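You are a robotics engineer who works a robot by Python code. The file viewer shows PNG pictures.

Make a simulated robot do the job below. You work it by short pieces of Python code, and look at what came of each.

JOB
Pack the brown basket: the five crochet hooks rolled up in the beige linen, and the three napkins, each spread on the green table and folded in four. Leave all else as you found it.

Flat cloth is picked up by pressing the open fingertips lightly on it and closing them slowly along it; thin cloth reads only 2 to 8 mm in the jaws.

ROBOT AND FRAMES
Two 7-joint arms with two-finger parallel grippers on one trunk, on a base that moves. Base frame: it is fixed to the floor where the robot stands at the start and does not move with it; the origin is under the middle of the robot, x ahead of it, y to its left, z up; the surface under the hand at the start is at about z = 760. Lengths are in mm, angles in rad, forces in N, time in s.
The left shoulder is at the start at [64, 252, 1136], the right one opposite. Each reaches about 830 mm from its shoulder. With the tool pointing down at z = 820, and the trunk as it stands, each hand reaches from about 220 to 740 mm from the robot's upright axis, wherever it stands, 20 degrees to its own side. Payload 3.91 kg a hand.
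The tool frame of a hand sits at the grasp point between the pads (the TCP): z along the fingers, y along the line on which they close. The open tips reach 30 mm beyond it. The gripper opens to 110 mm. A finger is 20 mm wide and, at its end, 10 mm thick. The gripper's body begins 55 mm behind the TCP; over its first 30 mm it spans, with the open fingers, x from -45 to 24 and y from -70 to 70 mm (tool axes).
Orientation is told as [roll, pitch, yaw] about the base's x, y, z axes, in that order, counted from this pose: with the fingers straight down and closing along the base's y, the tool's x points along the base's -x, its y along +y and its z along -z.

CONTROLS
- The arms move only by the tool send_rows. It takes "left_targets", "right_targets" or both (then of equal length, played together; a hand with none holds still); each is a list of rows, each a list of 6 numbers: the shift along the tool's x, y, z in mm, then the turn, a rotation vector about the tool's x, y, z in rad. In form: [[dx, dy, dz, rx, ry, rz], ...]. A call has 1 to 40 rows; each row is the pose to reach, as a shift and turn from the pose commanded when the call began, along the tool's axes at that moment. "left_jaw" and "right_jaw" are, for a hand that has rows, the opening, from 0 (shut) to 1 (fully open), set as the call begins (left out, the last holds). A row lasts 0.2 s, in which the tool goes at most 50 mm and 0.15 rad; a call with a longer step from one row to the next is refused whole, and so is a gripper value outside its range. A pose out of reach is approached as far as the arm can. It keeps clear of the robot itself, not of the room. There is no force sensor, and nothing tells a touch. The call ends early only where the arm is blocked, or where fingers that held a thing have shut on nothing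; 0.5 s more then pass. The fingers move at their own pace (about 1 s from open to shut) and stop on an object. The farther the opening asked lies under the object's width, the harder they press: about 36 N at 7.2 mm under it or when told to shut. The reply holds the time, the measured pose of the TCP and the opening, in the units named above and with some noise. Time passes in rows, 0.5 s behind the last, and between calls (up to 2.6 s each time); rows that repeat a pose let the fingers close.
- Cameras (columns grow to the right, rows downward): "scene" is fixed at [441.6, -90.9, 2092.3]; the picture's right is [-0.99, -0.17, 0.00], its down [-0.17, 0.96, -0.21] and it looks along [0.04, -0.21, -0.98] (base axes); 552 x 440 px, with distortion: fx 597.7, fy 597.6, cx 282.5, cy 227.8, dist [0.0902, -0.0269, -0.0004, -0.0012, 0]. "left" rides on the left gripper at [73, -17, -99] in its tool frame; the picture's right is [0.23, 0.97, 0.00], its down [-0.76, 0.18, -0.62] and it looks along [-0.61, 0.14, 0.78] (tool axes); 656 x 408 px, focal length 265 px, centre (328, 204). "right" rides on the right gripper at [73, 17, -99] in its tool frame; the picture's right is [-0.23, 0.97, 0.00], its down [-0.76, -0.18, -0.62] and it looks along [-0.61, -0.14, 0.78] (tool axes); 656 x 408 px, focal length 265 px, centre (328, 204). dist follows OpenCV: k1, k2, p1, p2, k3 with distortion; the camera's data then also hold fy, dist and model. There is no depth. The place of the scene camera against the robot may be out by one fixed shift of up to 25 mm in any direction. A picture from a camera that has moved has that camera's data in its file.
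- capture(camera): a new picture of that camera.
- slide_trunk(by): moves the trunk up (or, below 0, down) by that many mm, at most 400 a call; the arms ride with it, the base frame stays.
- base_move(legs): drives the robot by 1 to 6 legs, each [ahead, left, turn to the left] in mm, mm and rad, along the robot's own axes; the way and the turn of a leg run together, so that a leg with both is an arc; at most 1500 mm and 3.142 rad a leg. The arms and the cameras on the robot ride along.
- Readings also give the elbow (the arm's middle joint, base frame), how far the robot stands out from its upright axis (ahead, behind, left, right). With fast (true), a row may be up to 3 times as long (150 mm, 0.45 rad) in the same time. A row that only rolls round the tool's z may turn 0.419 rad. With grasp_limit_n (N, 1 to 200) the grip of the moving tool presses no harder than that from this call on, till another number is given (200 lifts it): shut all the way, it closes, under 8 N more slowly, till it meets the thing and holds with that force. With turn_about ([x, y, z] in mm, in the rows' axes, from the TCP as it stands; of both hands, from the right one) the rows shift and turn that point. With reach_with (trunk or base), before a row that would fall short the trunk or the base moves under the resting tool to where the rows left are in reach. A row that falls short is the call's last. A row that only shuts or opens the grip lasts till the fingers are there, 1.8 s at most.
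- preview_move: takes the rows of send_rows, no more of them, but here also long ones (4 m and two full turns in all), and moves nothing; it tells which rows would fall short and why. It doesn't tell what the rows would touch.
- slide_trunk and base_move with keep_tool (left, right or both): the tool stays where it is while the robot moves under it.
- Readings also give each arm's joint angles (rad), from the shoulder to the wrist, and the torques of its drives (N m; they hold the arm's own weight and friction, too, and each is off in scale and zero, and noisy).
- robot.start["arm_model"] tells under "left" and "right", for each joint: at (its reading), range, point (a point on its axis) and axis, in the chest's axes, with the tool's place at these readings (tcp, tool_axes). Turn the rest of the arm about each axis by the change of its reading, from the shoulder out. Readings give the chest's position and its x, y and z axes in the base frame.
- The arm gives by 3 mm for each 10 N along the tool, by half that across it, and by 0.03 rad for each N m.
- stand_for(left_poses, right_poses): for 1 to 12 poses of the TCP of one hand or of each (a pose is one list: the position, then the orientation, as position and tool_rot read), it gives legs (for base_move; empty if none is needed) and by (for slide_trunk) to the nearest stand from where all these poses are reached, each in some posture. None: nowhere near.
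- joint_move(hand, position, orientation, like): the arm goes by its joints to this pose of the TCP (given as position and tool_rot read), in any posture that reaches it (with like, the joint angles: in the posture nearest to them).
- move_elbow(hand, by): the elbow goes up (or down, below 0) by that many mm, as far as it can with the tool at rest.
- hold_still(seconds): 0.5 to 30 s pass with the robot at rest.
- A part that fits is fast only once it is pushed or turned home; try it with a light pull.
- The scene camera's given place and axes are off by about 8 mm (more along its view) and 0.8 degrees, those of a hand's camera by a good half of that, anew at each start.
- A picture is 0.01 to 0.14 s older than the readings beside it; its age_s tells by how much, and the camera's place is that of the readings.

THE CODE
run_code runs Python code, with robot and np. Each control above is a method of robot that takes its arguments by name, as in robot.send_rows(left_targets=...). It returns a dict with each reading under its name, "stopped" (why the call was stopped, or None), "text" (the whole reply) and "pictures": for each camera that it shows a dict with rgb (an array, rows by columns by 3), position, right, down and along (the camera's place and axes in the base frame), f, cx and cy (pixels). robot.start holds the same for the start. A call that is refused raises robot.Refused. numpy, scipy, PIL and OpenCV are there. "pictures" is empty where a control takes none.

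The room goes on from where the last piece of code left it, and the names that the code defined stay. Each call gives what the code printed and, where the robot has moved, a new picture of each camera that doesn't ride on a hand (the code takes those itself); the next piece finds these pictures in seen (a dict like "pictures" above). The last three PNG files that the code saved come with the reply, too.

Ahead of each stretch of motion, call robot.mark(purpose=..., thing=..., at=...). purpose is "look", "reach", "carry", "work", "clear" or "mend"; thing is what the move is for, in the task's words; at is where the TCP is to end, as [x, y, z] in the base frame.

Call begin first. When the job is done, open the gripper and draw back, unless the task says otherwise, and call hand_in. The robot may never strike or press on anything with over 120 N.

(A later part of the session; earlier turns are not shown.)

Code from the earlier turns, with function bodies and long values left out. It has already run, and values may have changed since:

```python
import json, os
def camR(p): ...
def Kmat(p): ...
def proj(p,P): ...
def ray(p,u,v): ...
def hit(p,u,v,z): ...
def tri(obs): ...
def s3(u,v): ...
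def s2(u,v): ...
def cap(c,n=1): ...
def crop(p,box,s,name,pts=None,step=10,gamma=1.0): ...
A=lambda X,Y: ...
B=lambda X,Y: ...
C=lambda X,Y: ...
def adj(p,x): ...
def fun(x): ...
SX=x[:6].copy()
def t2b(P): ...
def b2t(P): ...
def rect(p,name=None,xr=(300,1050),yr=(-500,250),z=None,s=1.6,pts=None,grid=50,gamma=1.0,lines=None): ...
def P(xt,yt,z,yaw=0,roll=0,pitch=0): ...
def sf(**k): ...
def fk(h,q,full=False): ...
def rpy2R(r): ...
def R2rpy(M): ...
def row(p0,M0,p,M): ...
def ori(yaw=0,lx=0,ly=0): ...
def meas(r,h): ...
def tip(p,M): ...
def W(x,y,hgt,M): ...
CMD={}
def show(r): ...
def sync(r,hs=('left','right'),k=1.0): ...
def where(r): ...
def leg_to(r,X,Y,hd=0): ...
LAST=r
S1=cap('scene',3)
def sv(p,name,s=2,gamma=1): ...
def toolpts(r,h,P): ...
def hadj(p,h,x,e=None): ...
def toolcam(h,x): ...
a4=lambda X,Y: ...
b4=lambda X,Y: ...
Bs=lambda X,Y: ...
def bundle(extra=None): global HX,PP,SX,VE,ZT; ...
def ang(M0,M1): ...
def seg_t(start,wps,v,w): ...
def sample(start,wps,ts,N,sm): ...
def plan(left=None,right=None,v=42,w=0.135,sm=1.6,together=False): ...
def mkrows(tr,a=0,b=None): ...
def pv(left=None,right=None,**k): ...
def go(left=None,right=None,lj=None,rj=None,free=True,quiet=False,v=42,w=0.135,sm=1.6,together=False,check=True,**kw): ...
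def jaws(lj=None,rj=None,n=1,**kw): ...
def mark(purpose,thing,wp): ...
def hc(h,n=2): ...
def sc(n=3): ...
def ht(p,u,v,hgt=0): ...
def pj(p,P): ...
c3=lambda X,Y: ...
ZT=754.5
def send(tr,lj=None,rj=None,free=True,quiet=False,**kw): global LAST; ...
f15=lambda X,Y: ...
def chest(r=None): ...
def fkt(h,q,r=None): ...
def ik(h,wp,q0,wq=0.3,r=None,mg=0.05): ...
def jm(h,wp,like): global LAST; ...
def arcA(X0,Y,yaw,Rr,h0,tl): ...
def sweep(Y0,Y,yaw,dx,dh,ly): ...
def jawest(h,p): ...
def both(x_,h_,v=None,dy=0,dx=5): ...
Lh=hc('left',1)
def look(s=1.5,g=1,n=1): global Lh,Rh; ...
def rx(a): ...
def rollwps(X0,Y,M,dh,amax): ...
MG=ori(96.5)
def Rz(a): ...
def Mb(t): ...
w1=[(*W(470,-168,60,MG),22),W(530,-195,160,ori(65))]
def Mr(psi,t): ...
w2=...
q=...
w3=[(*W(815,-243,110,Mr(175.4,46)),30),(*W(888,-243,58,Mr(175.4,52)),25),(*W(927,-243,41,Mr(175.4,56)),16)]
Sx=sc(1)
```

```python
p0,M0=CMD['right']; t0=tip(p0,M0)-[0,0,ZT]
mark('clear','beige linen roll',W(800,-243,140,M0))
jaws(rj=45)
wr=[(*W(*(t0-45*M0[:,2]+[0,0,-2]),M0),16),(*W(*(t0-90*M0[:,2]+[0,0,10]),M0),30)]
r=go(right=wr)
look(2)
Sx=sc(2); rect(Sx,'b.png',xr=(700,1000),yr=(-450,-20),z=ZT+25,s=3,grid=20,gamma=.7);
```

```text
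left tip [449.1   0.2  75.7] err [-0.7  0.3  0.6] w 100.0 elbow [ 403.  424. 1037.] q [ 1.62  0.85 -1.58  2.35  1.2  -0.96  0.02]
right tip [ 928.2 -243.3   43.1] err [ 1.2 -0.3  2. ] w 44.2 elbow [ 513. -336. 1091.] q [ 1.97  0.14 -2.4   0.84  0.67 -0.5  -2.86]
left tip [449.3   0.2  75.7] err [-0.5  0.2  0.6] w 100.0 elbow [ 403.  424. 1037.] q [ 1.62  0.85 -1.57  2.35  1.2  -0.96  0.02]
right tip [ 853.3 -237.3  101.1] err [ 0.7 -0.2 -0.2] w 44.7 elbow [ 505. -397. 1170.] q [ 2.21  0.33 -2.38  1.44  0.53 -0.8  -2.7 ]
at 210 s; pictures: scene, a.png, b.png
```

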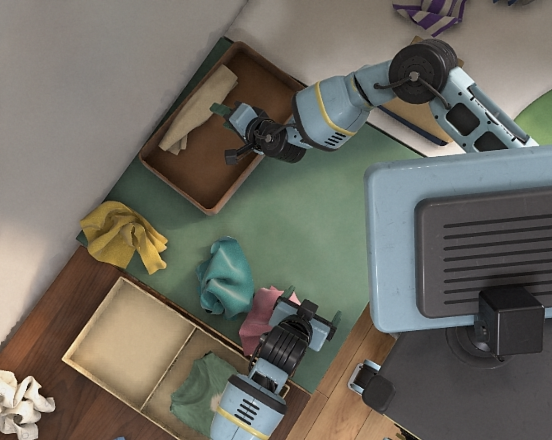

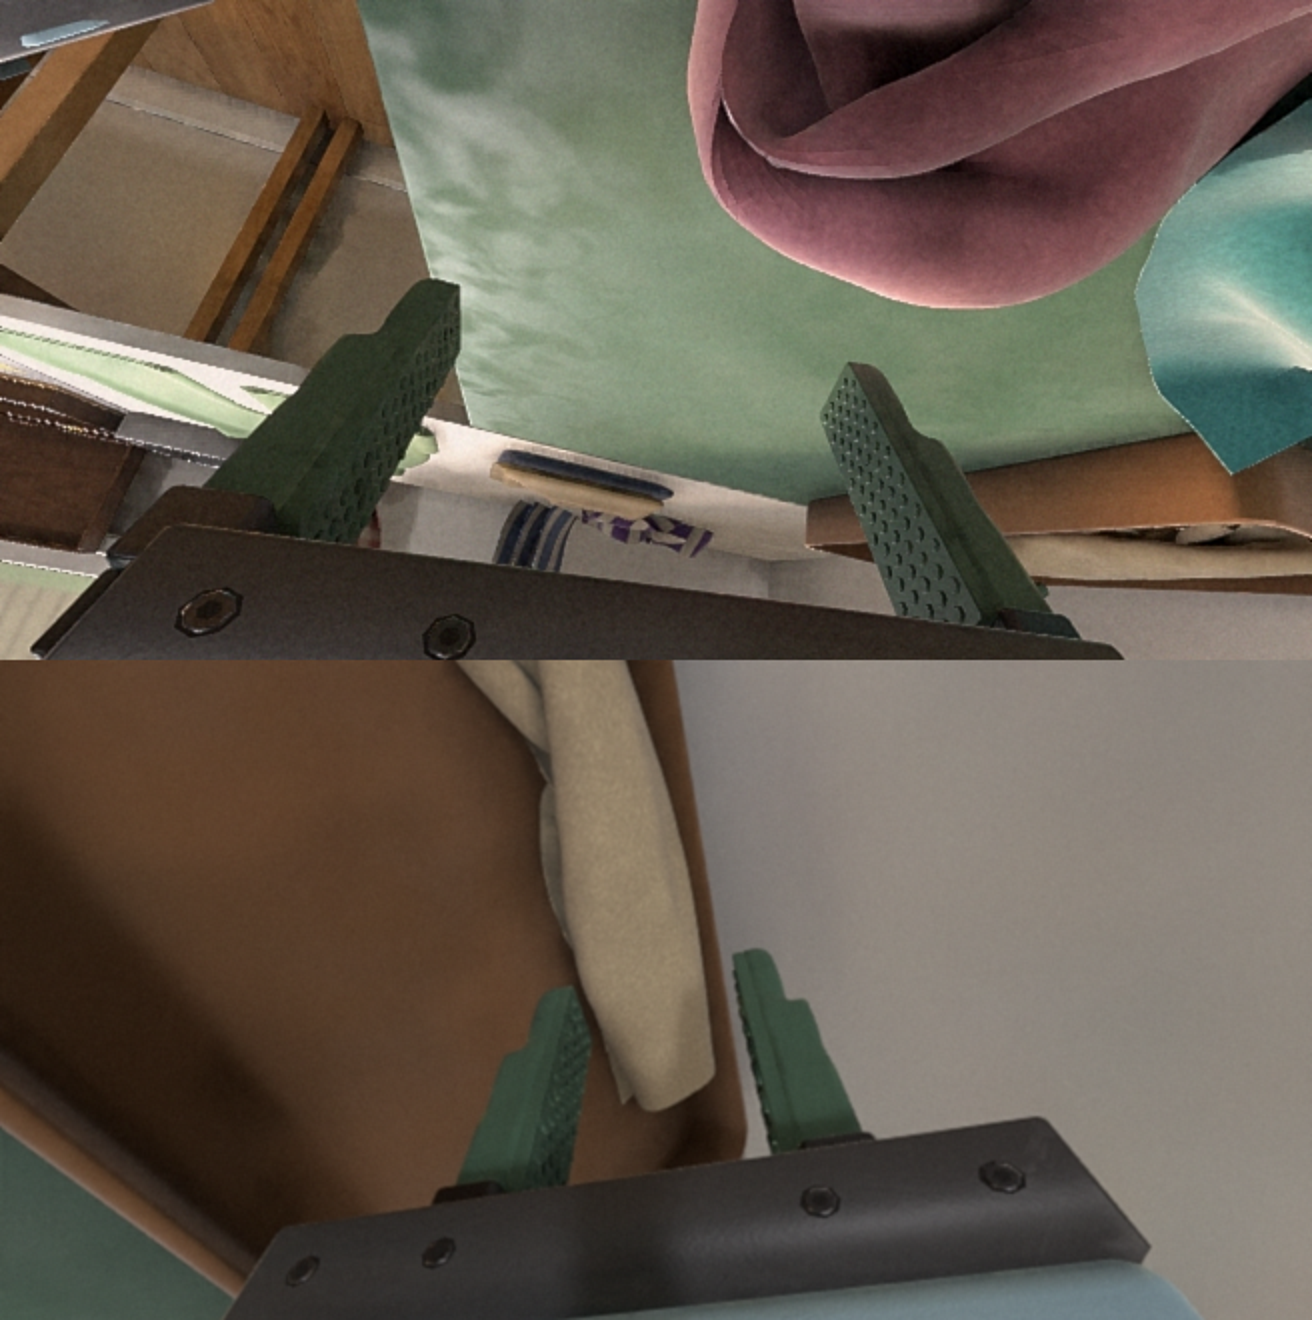

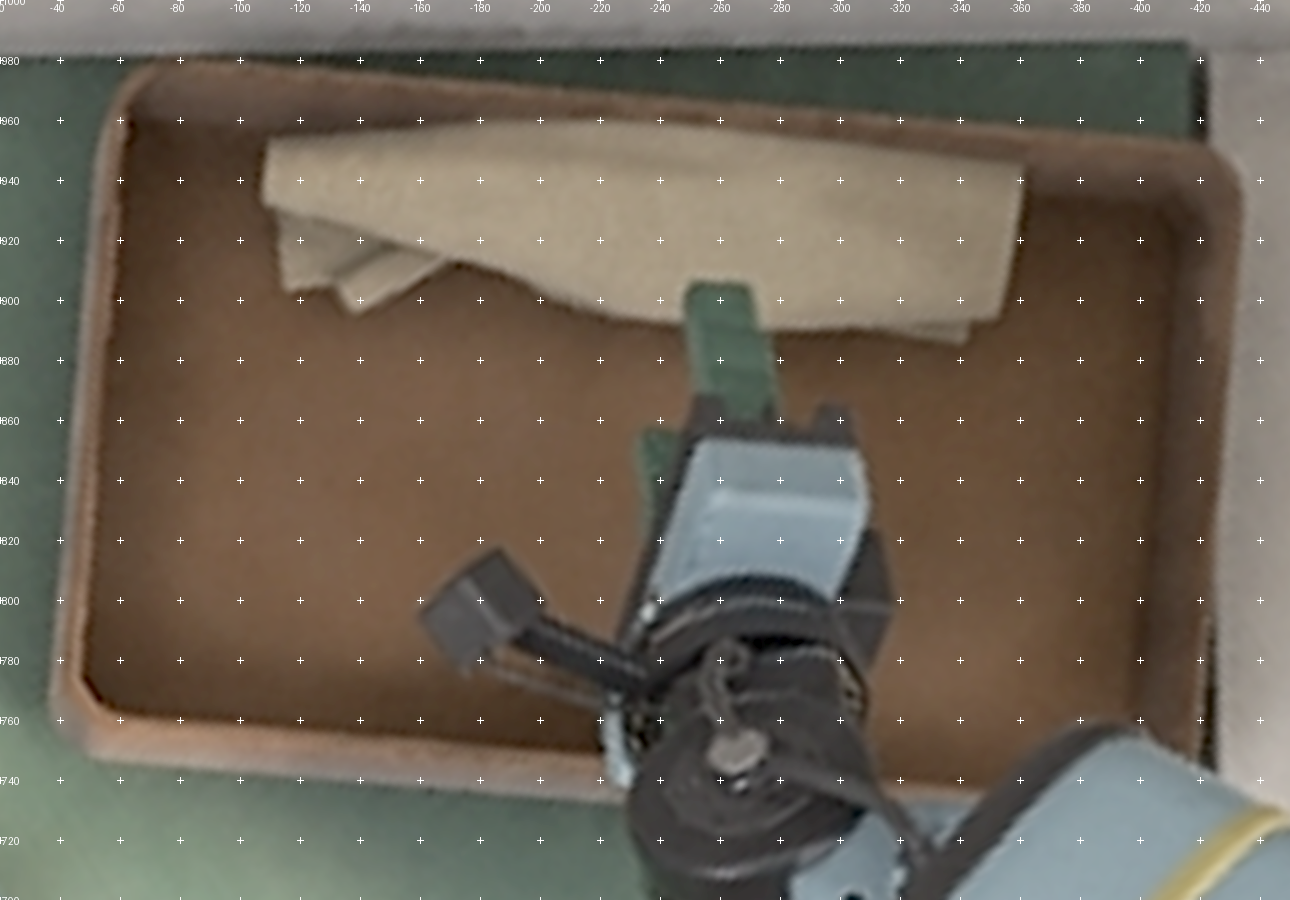

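```python
Sx=sc(6)
a=rect(S1 and adj(S1,SX),'a.png',xr=(410,600),yr=(-30,200),z=ZT+15,s=5,grid=20,gamma=.8)
a=rect(Sx,'b.png',xr=(540,1020),yr=(-50,200),z=ZT+15,s=3.2,grid=20,gamma=.7)
sv(hc('left',3),'c.png',2,.8)
```

```text
at 210 s; pictures: a.png, b.png, c.png
```

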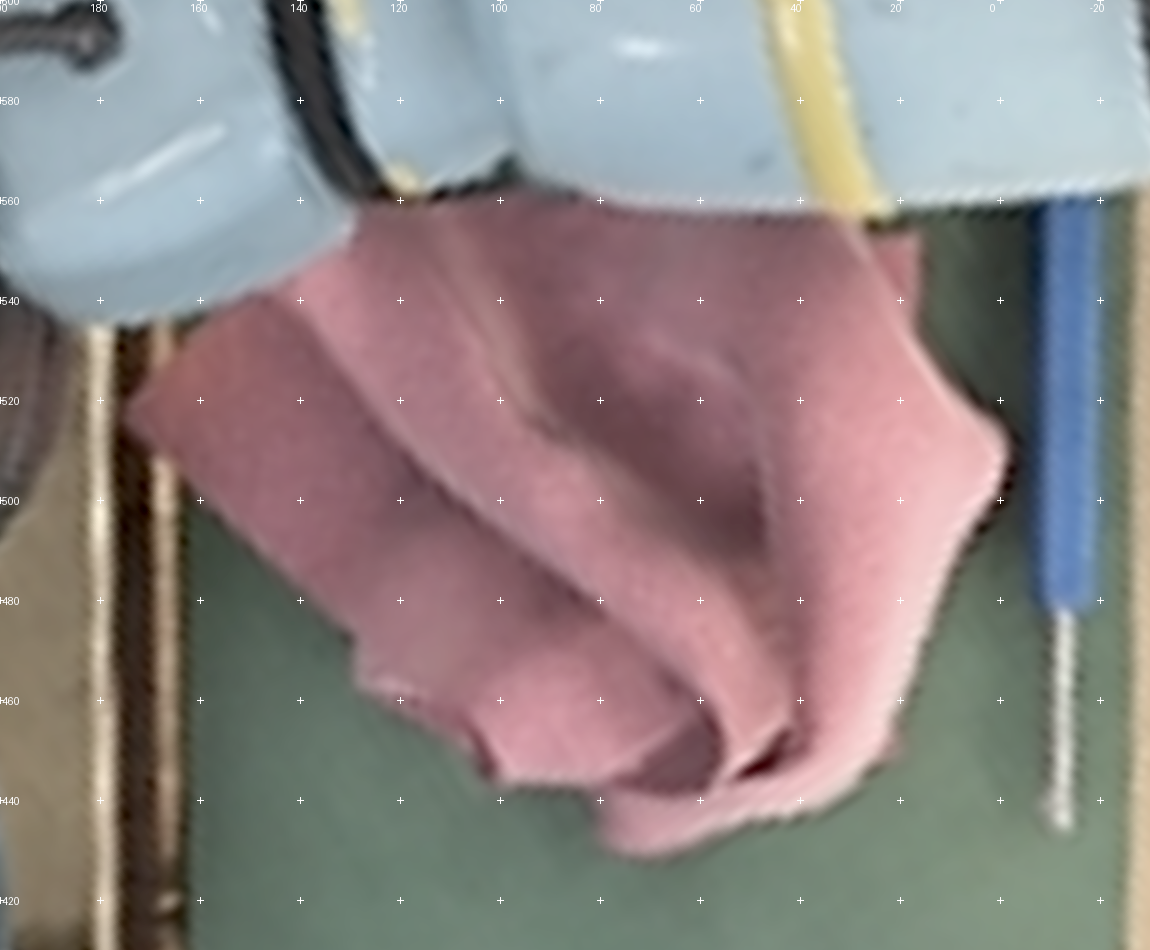

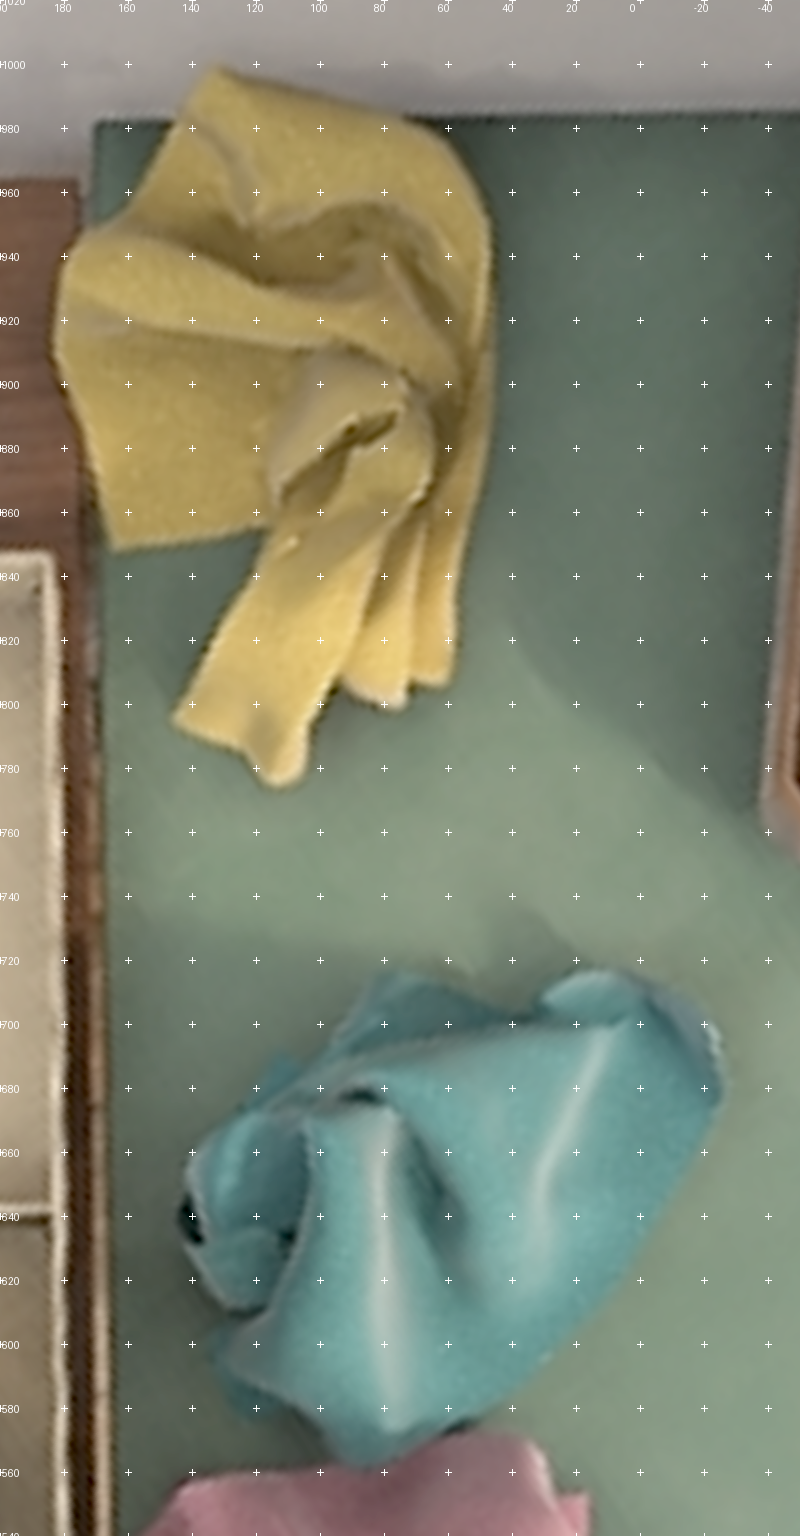

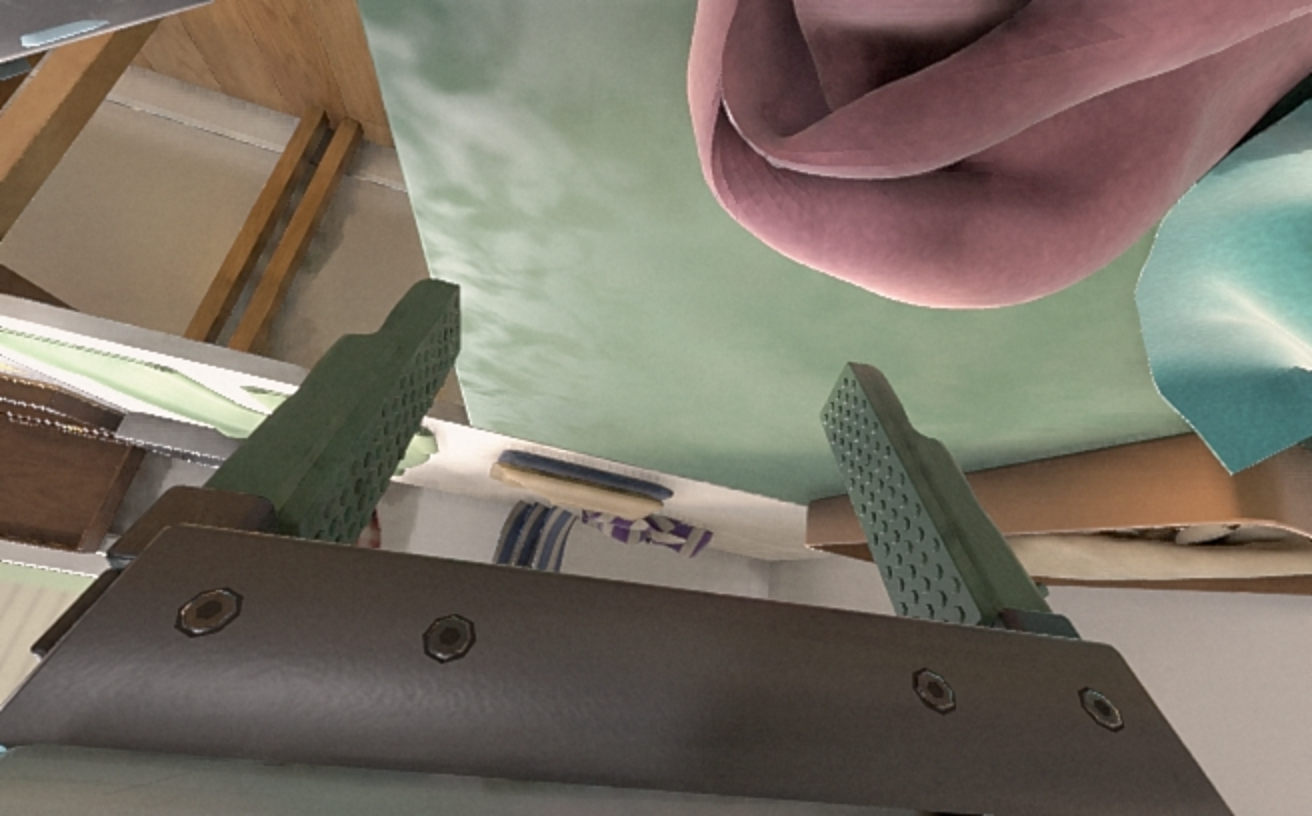

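```python
wr=[W(770,-240,160,Mr(160,45)),W(680,-255,175,Mr(100,15)),W(620,-265,170,Rz(30)@ori(90,ly=-25)),W(570,-270,150,ori(90,ly=-58))]
wl=[W(470,70,105,ori(-88,ly=18)),W(512,140,85,ori(-90)),W(514,146,55,ori(-90))]
mark('reach','pink napkin',W(516,150,3,ori(-90)))
r=go(left=wl,right=wr,lj=30,rj=44)
look(2,n=2)
rect(Lh,'b.png',xr=(440,600),yr=(60,220),z=ZT+4,s=5,grid=20,gamma=.8);
```

```text
Traceback (most recent call last):
  File "code62", line 5, in <module>
    r=go(left=wl,right=wr,lj=30,rj=44)
  File "code13", line 51, in go
    if not t.startswith('every'): raise RuntimeError('preview: '+t)
                                  ^^^^^^^^^^^^^^^^^^^^^^^^^^^^^^^^^
RuntimeError: preview: right hand would fall short: row 25, 26, 27, 28, 29 (row 25: joint 3, 7 at its end (1 is at the shoulder); short by 5.0 mm and 2.461 rad; another posture of the arm reaches the last pose; with reach_with the robot looks for a place from which the rows are in reach)
at 210 s; pictures: scene
```

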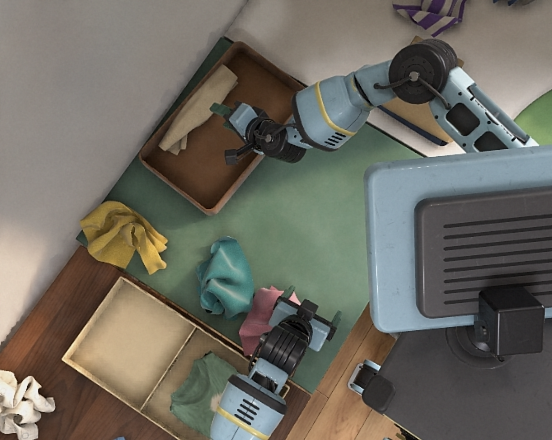

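```python
def mkrows(tr,a=0,b=None):
    out={}
    for h in tr:
        rows=[];prev=np.zeros(3)
        for p,M in tr[h][a:b]:
            rw=np.array(row(*CMD[h],p,M)); v=rw[3:]; n=np.linalg.norm(v)
            if n>1e-6:
                v2=v-2*np.pi*v/n
                if np.linalg.norm(v2-prev)<np.linalg.norm(v-prev): v=v2
            rw[3:]=v; prev=v; rows.append([float(t) for t in rw])
        out[h+'_targets']=rows
    return out
r=go(left=wl,right=wr,lj=30,rj=44)
look(2,n=2)
rect(Lh,'b.png',xr=(440,600),yr=(60,220),z=ZT+4,s=5,grid=20,gamma=.8);
```

```text
left tip [513.8 146.9  56. ] err [-0.2  0.8  1. ] w 30.9 elbow [ 411.  432. 1084.] q [ 1.83  0.88 -1.69  2.17  1.3  -1.42 -0.25]
right tip [ 570.1 -270.5  149.7] err [ 0.1 -0.5 -0.3] w 44.7 elbow [ 325. -612. 1126.] q [ 2.04  1.22 -1.93  1.87  2.58 -0.83 -1.54]
at 216 s; pictures: scene, a.png, b.png
```

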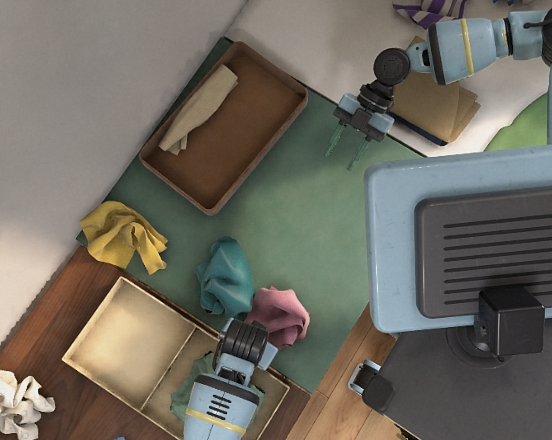

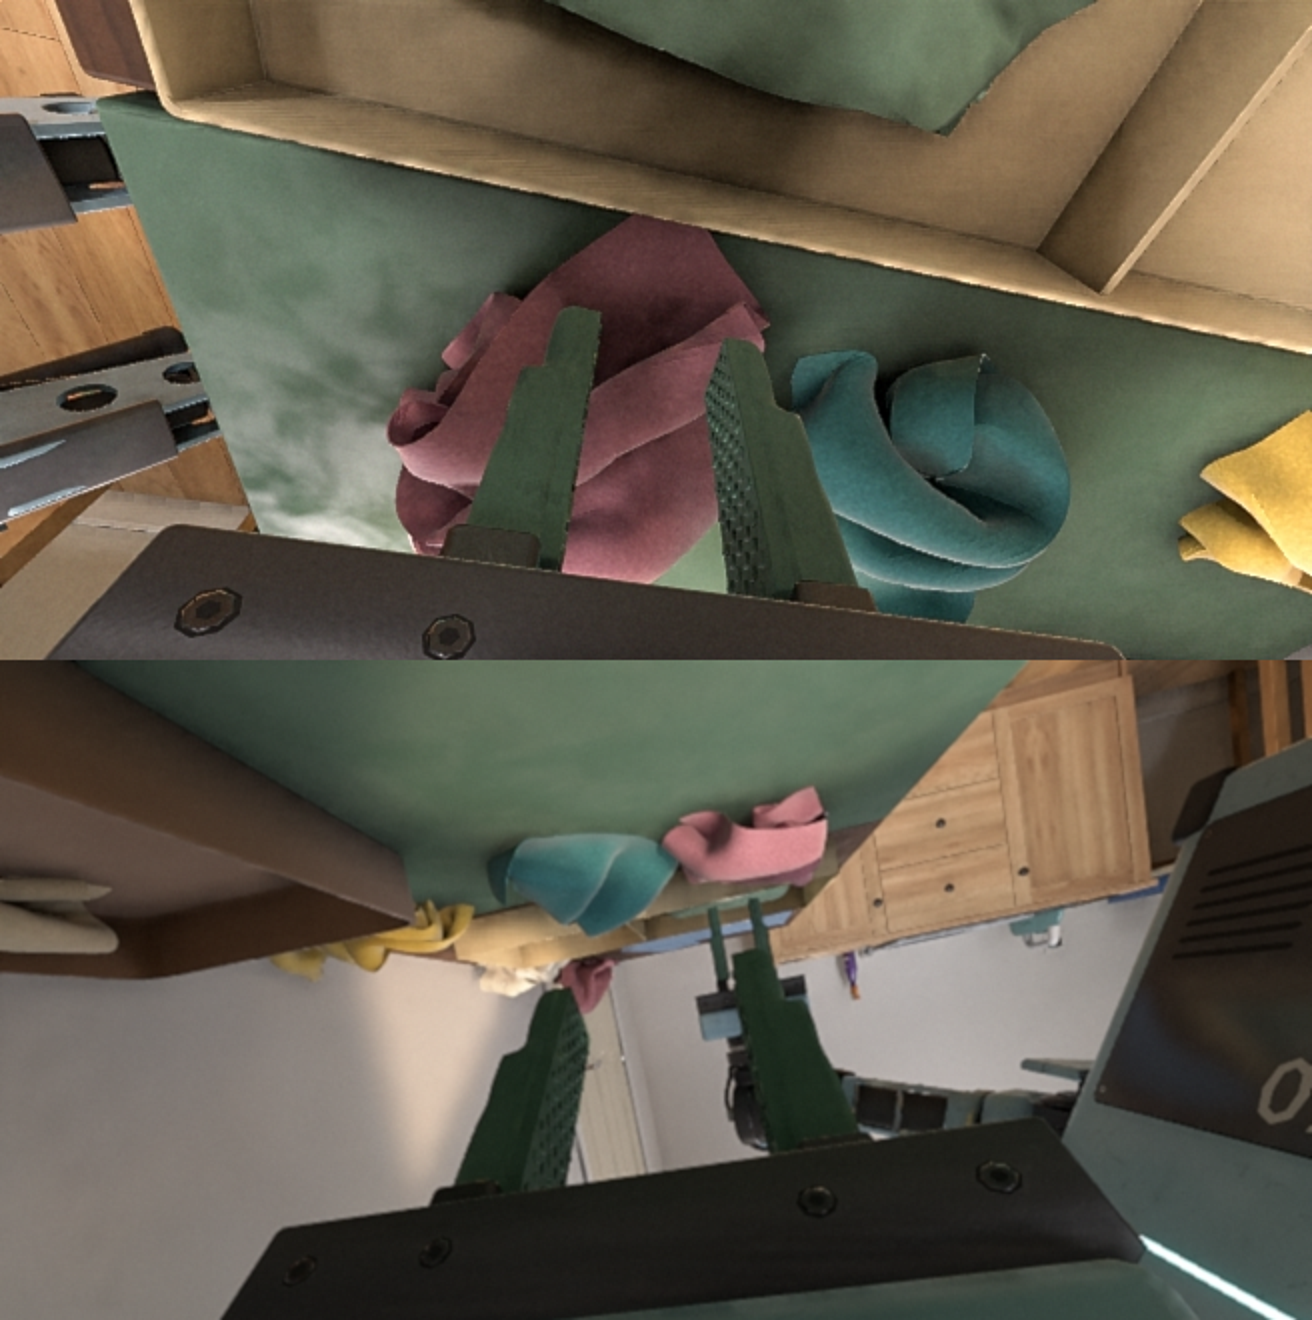

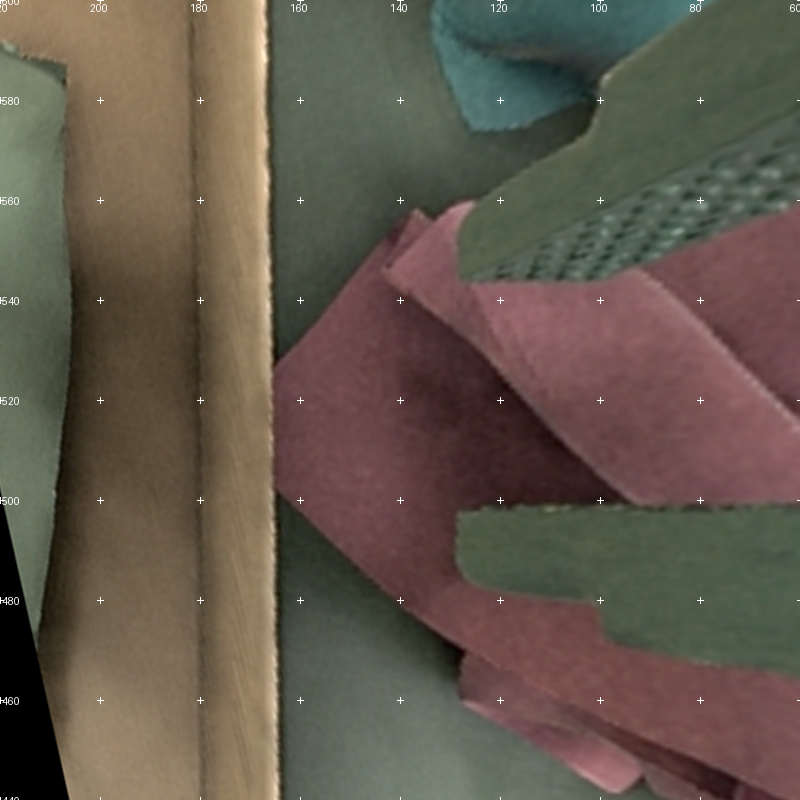

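```python
r=go(left=[W(512,151,22,ori(-90)),(*W(512,151,3,ori(-90)),12)],lj=28,v=25)
look(2); os.replace('a.png','b.png')
mark('work','pink napkin',W(512,151,3,ori(-90)))
r=jaws(lj=0,grasp_limit_n=7,n=3)
look(2)
```

```text
left tip [511.5 151.5   5. ] err [-0.5  0.3  2. ] w 27.9 elbow [ 409.  429. 1065.] q [ 1.75  0.86 -1.76  2.11  1.19 -1.33 -0.26]
right tip [ 570.6 -270.3  150.2] err [ 0.6 -0.3  0.2] w 44.7 elbow [ 325. -612. 1129.] q [ 2.05  1.22 -1.94  1.86  2.59 -0.83 -1.54]
left tip [511.7 151.2   5. ] err [-0.3  0.1  2. ] w 0.0 elbow [ 409.  429. 1065.] q [ 1.75  0.86 -1.76  2.11  1.19 -1.33 -0.26]
right tip [ 570.4 -270.4  150.1] err [ 0.4 -0.4  0.1] w 44.7 elbow [ 325. -612. 1128.] q [ 2.05  1.22 -1.94  1.86  2.59 -0.83 -1.54]
at 220 s; pictures: scene, b.png, a.png
```

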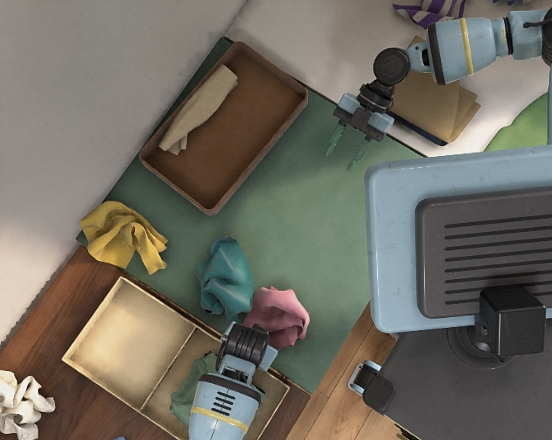

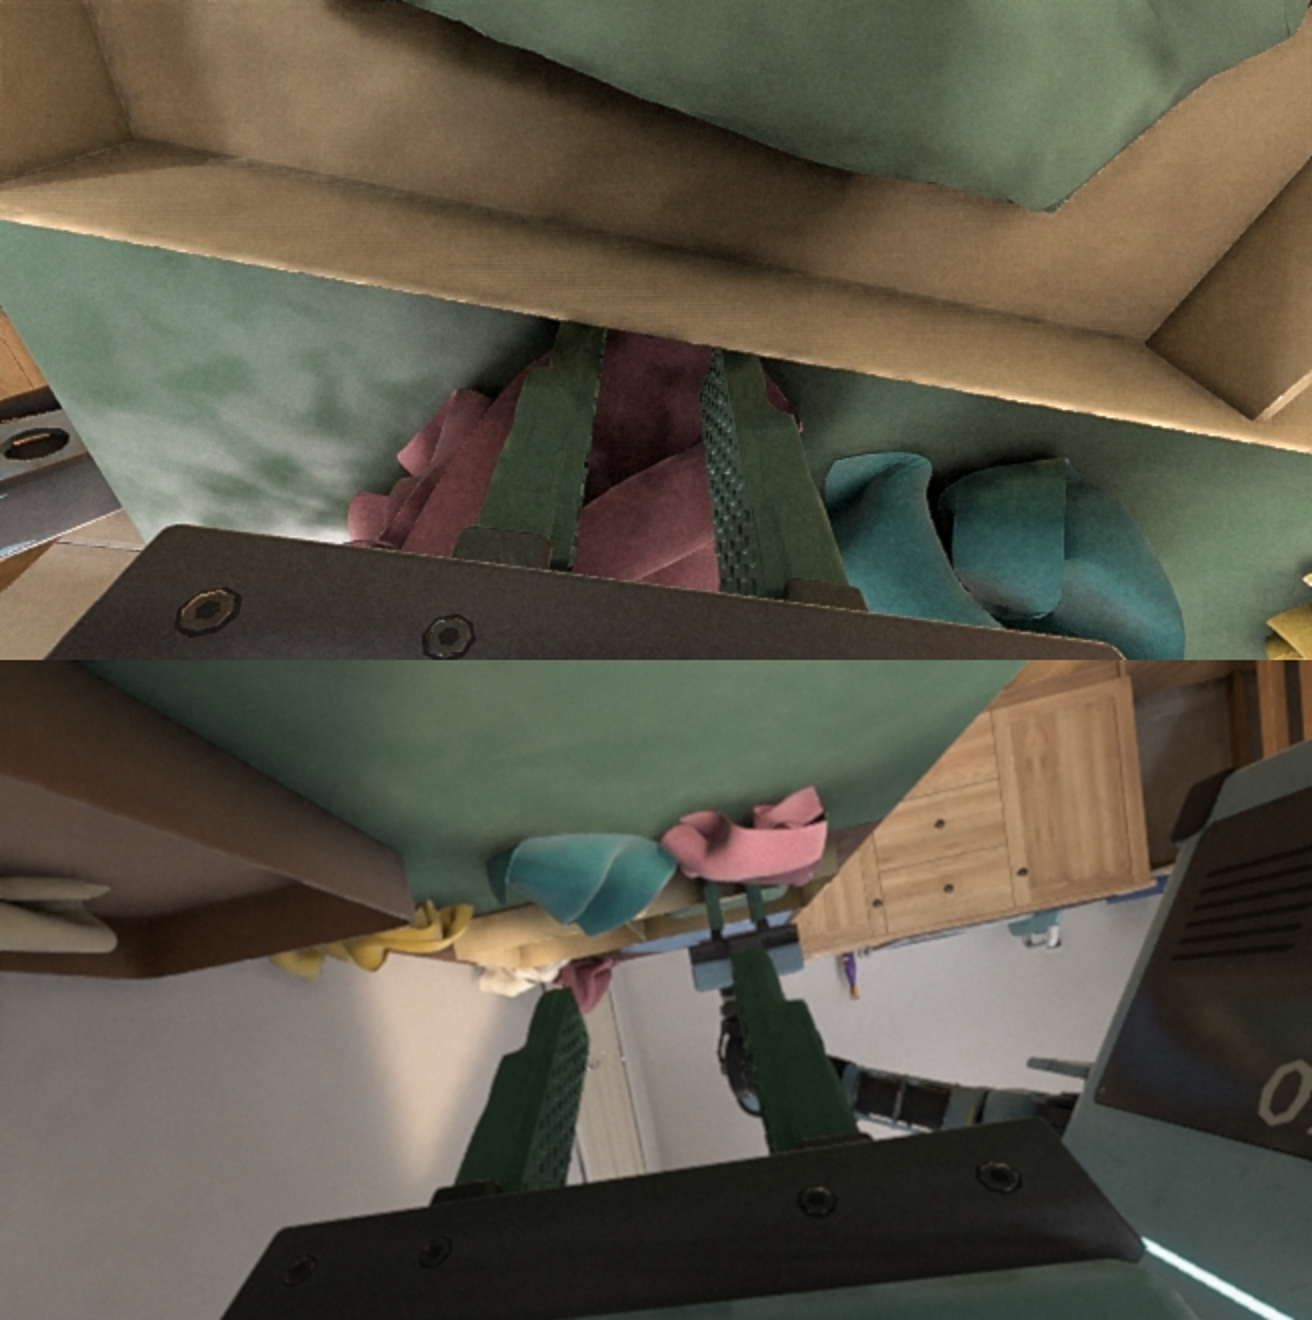

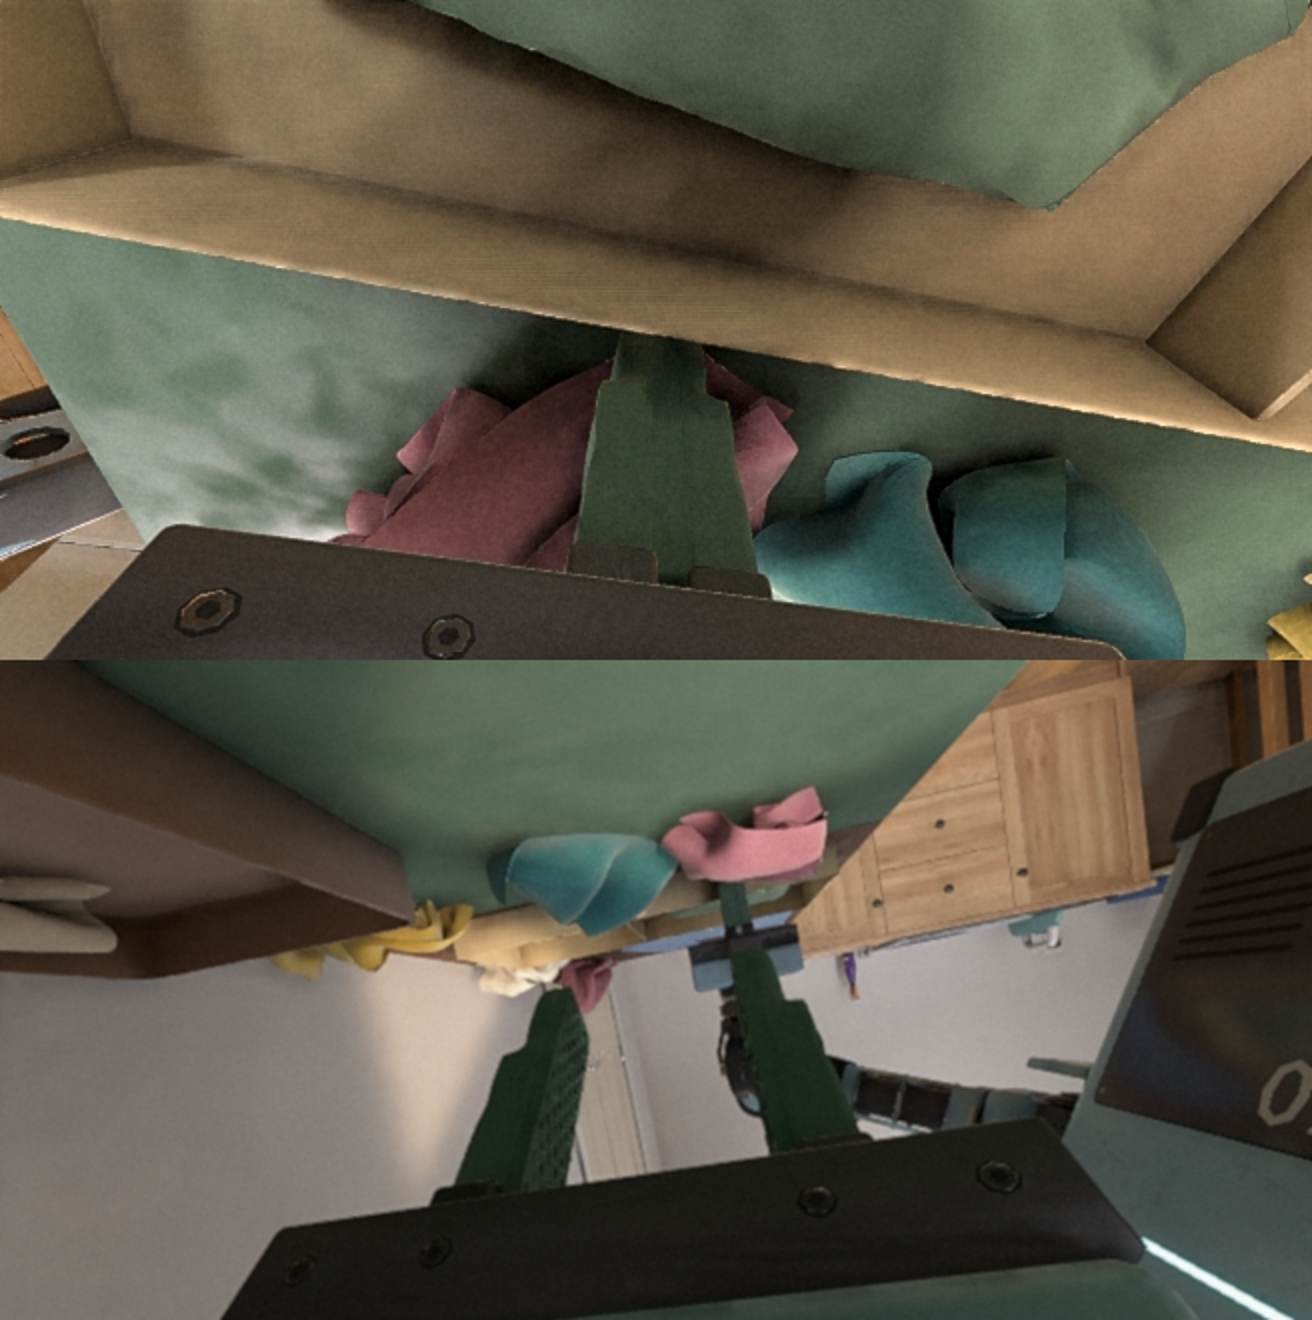

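```python
mark('mend','pink napkin',W(512,147,40,ori(-90)))
r=go(left=[(*W(512,148,42,ori(-90)),20)])
look(2,n=2)
rect(Lh,'b.png',xr=(440,600),yr=(60,220),z=ZT+4,s=5,grid=20,gamma=.7);
```

```text
left tip [511.5 148.2  42.7] err [-0.4  0.1  0.7] w 0.0 elbow [ 409.  433. 1080.] q [ 1.81  0.88 -1.71  2.16  1.27 -1.4  -0.25]
right tip [ 570.6 -270.4  150.1] err [ 0.6 -0.4  0.1] w 44.7 elbow [ 325. -612. 1128.] q [ 2.05  1.22 -1.94  1.86  2.59 -0.83 -1.54]
at 221 s; pictures: scene, a.png, b.png
```

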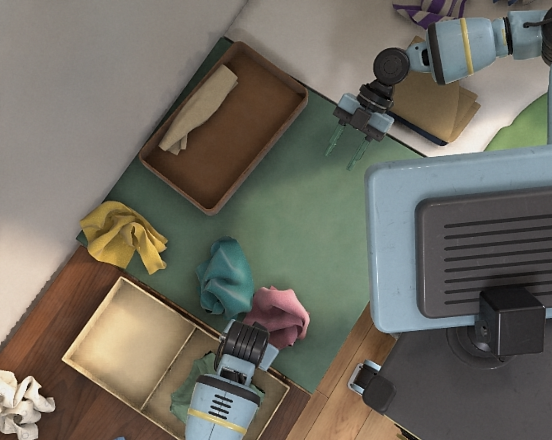

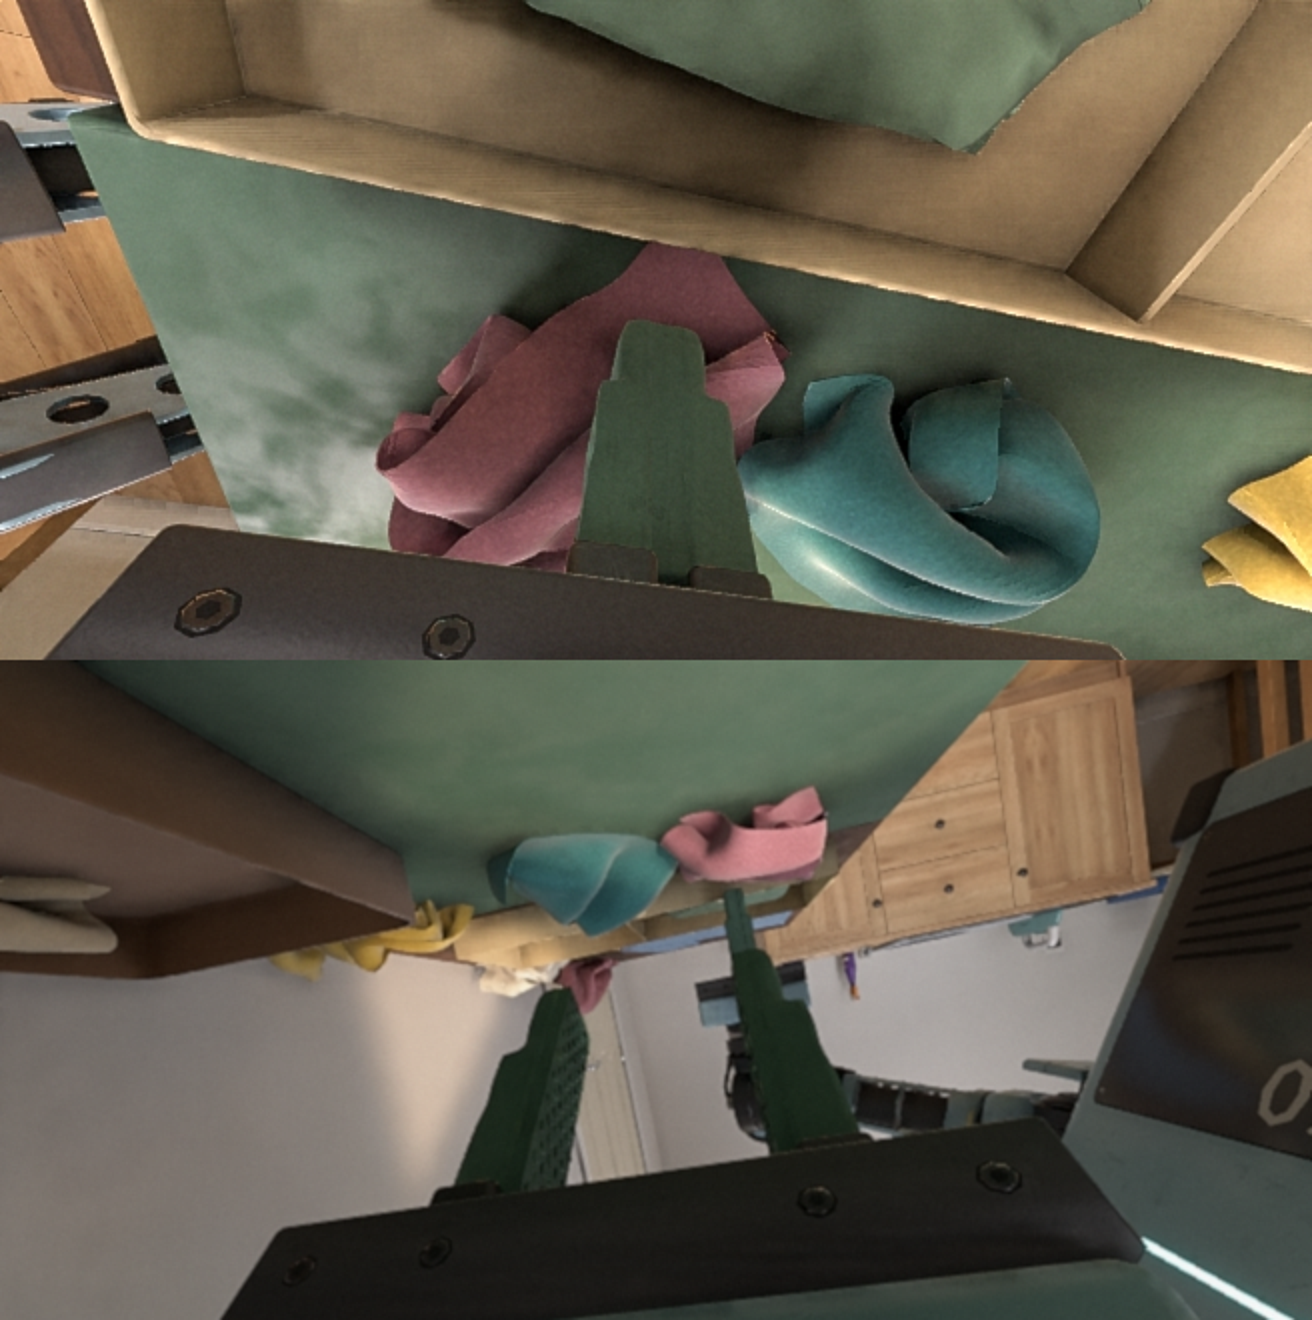

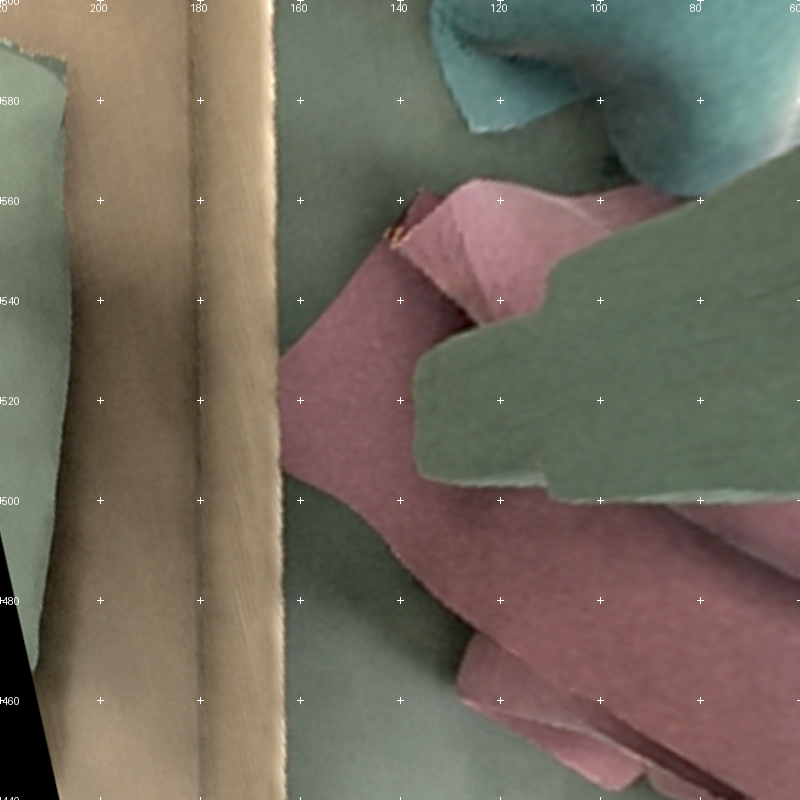

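```python
Mp=ori(-90,lx=-2)
r=go(left=[W(505,147,25,Mp),(*W(504,147,1.5,Mp),10)],lj=54,v=12)
look(1.5); os.replace('a.png','b.png')
r=go(left=[(*W(514,147,1.5,Mp),3)],lj=0,grasp_limit_n=7.5,sm=1.0)
look(2)
```

```text
left tip [504.1 147.1   4.7] err [ 0.2 -0.   3.2] w 53.9 elbow [ 406.  430. 1060.] q [ 1.73  0.87 -1.75  2.15  1.13 -1.34 -0.21]
right tip [ 570.6 -270.5  150.3] err [ 0.6 -0.5  0.3] w 44.7 elbow [ 325. -612. 1129.] q [ 2.05  1.22 -1.94  1.86  2.59 -0.83 -1.54]
left tip [511.3 147.2   4.6] err [-2.4  0.2  3.1] w 37.1 elbow [ 408.  429. 1060.] q [ 1.73  0.86 -1.74  2.13  1.15 -1.33 -0.24]
right tip [ 570.3 -270.4  150.3] err [ 0.2 -0.4  0.3] w 44.7 elbow [ 325. -612. 1128.] q [ 2.05  1.22 -1.94  1.86  2.59 -0.83 -1.54]
at 225 s; pictures: scene, b.png, a.png
```

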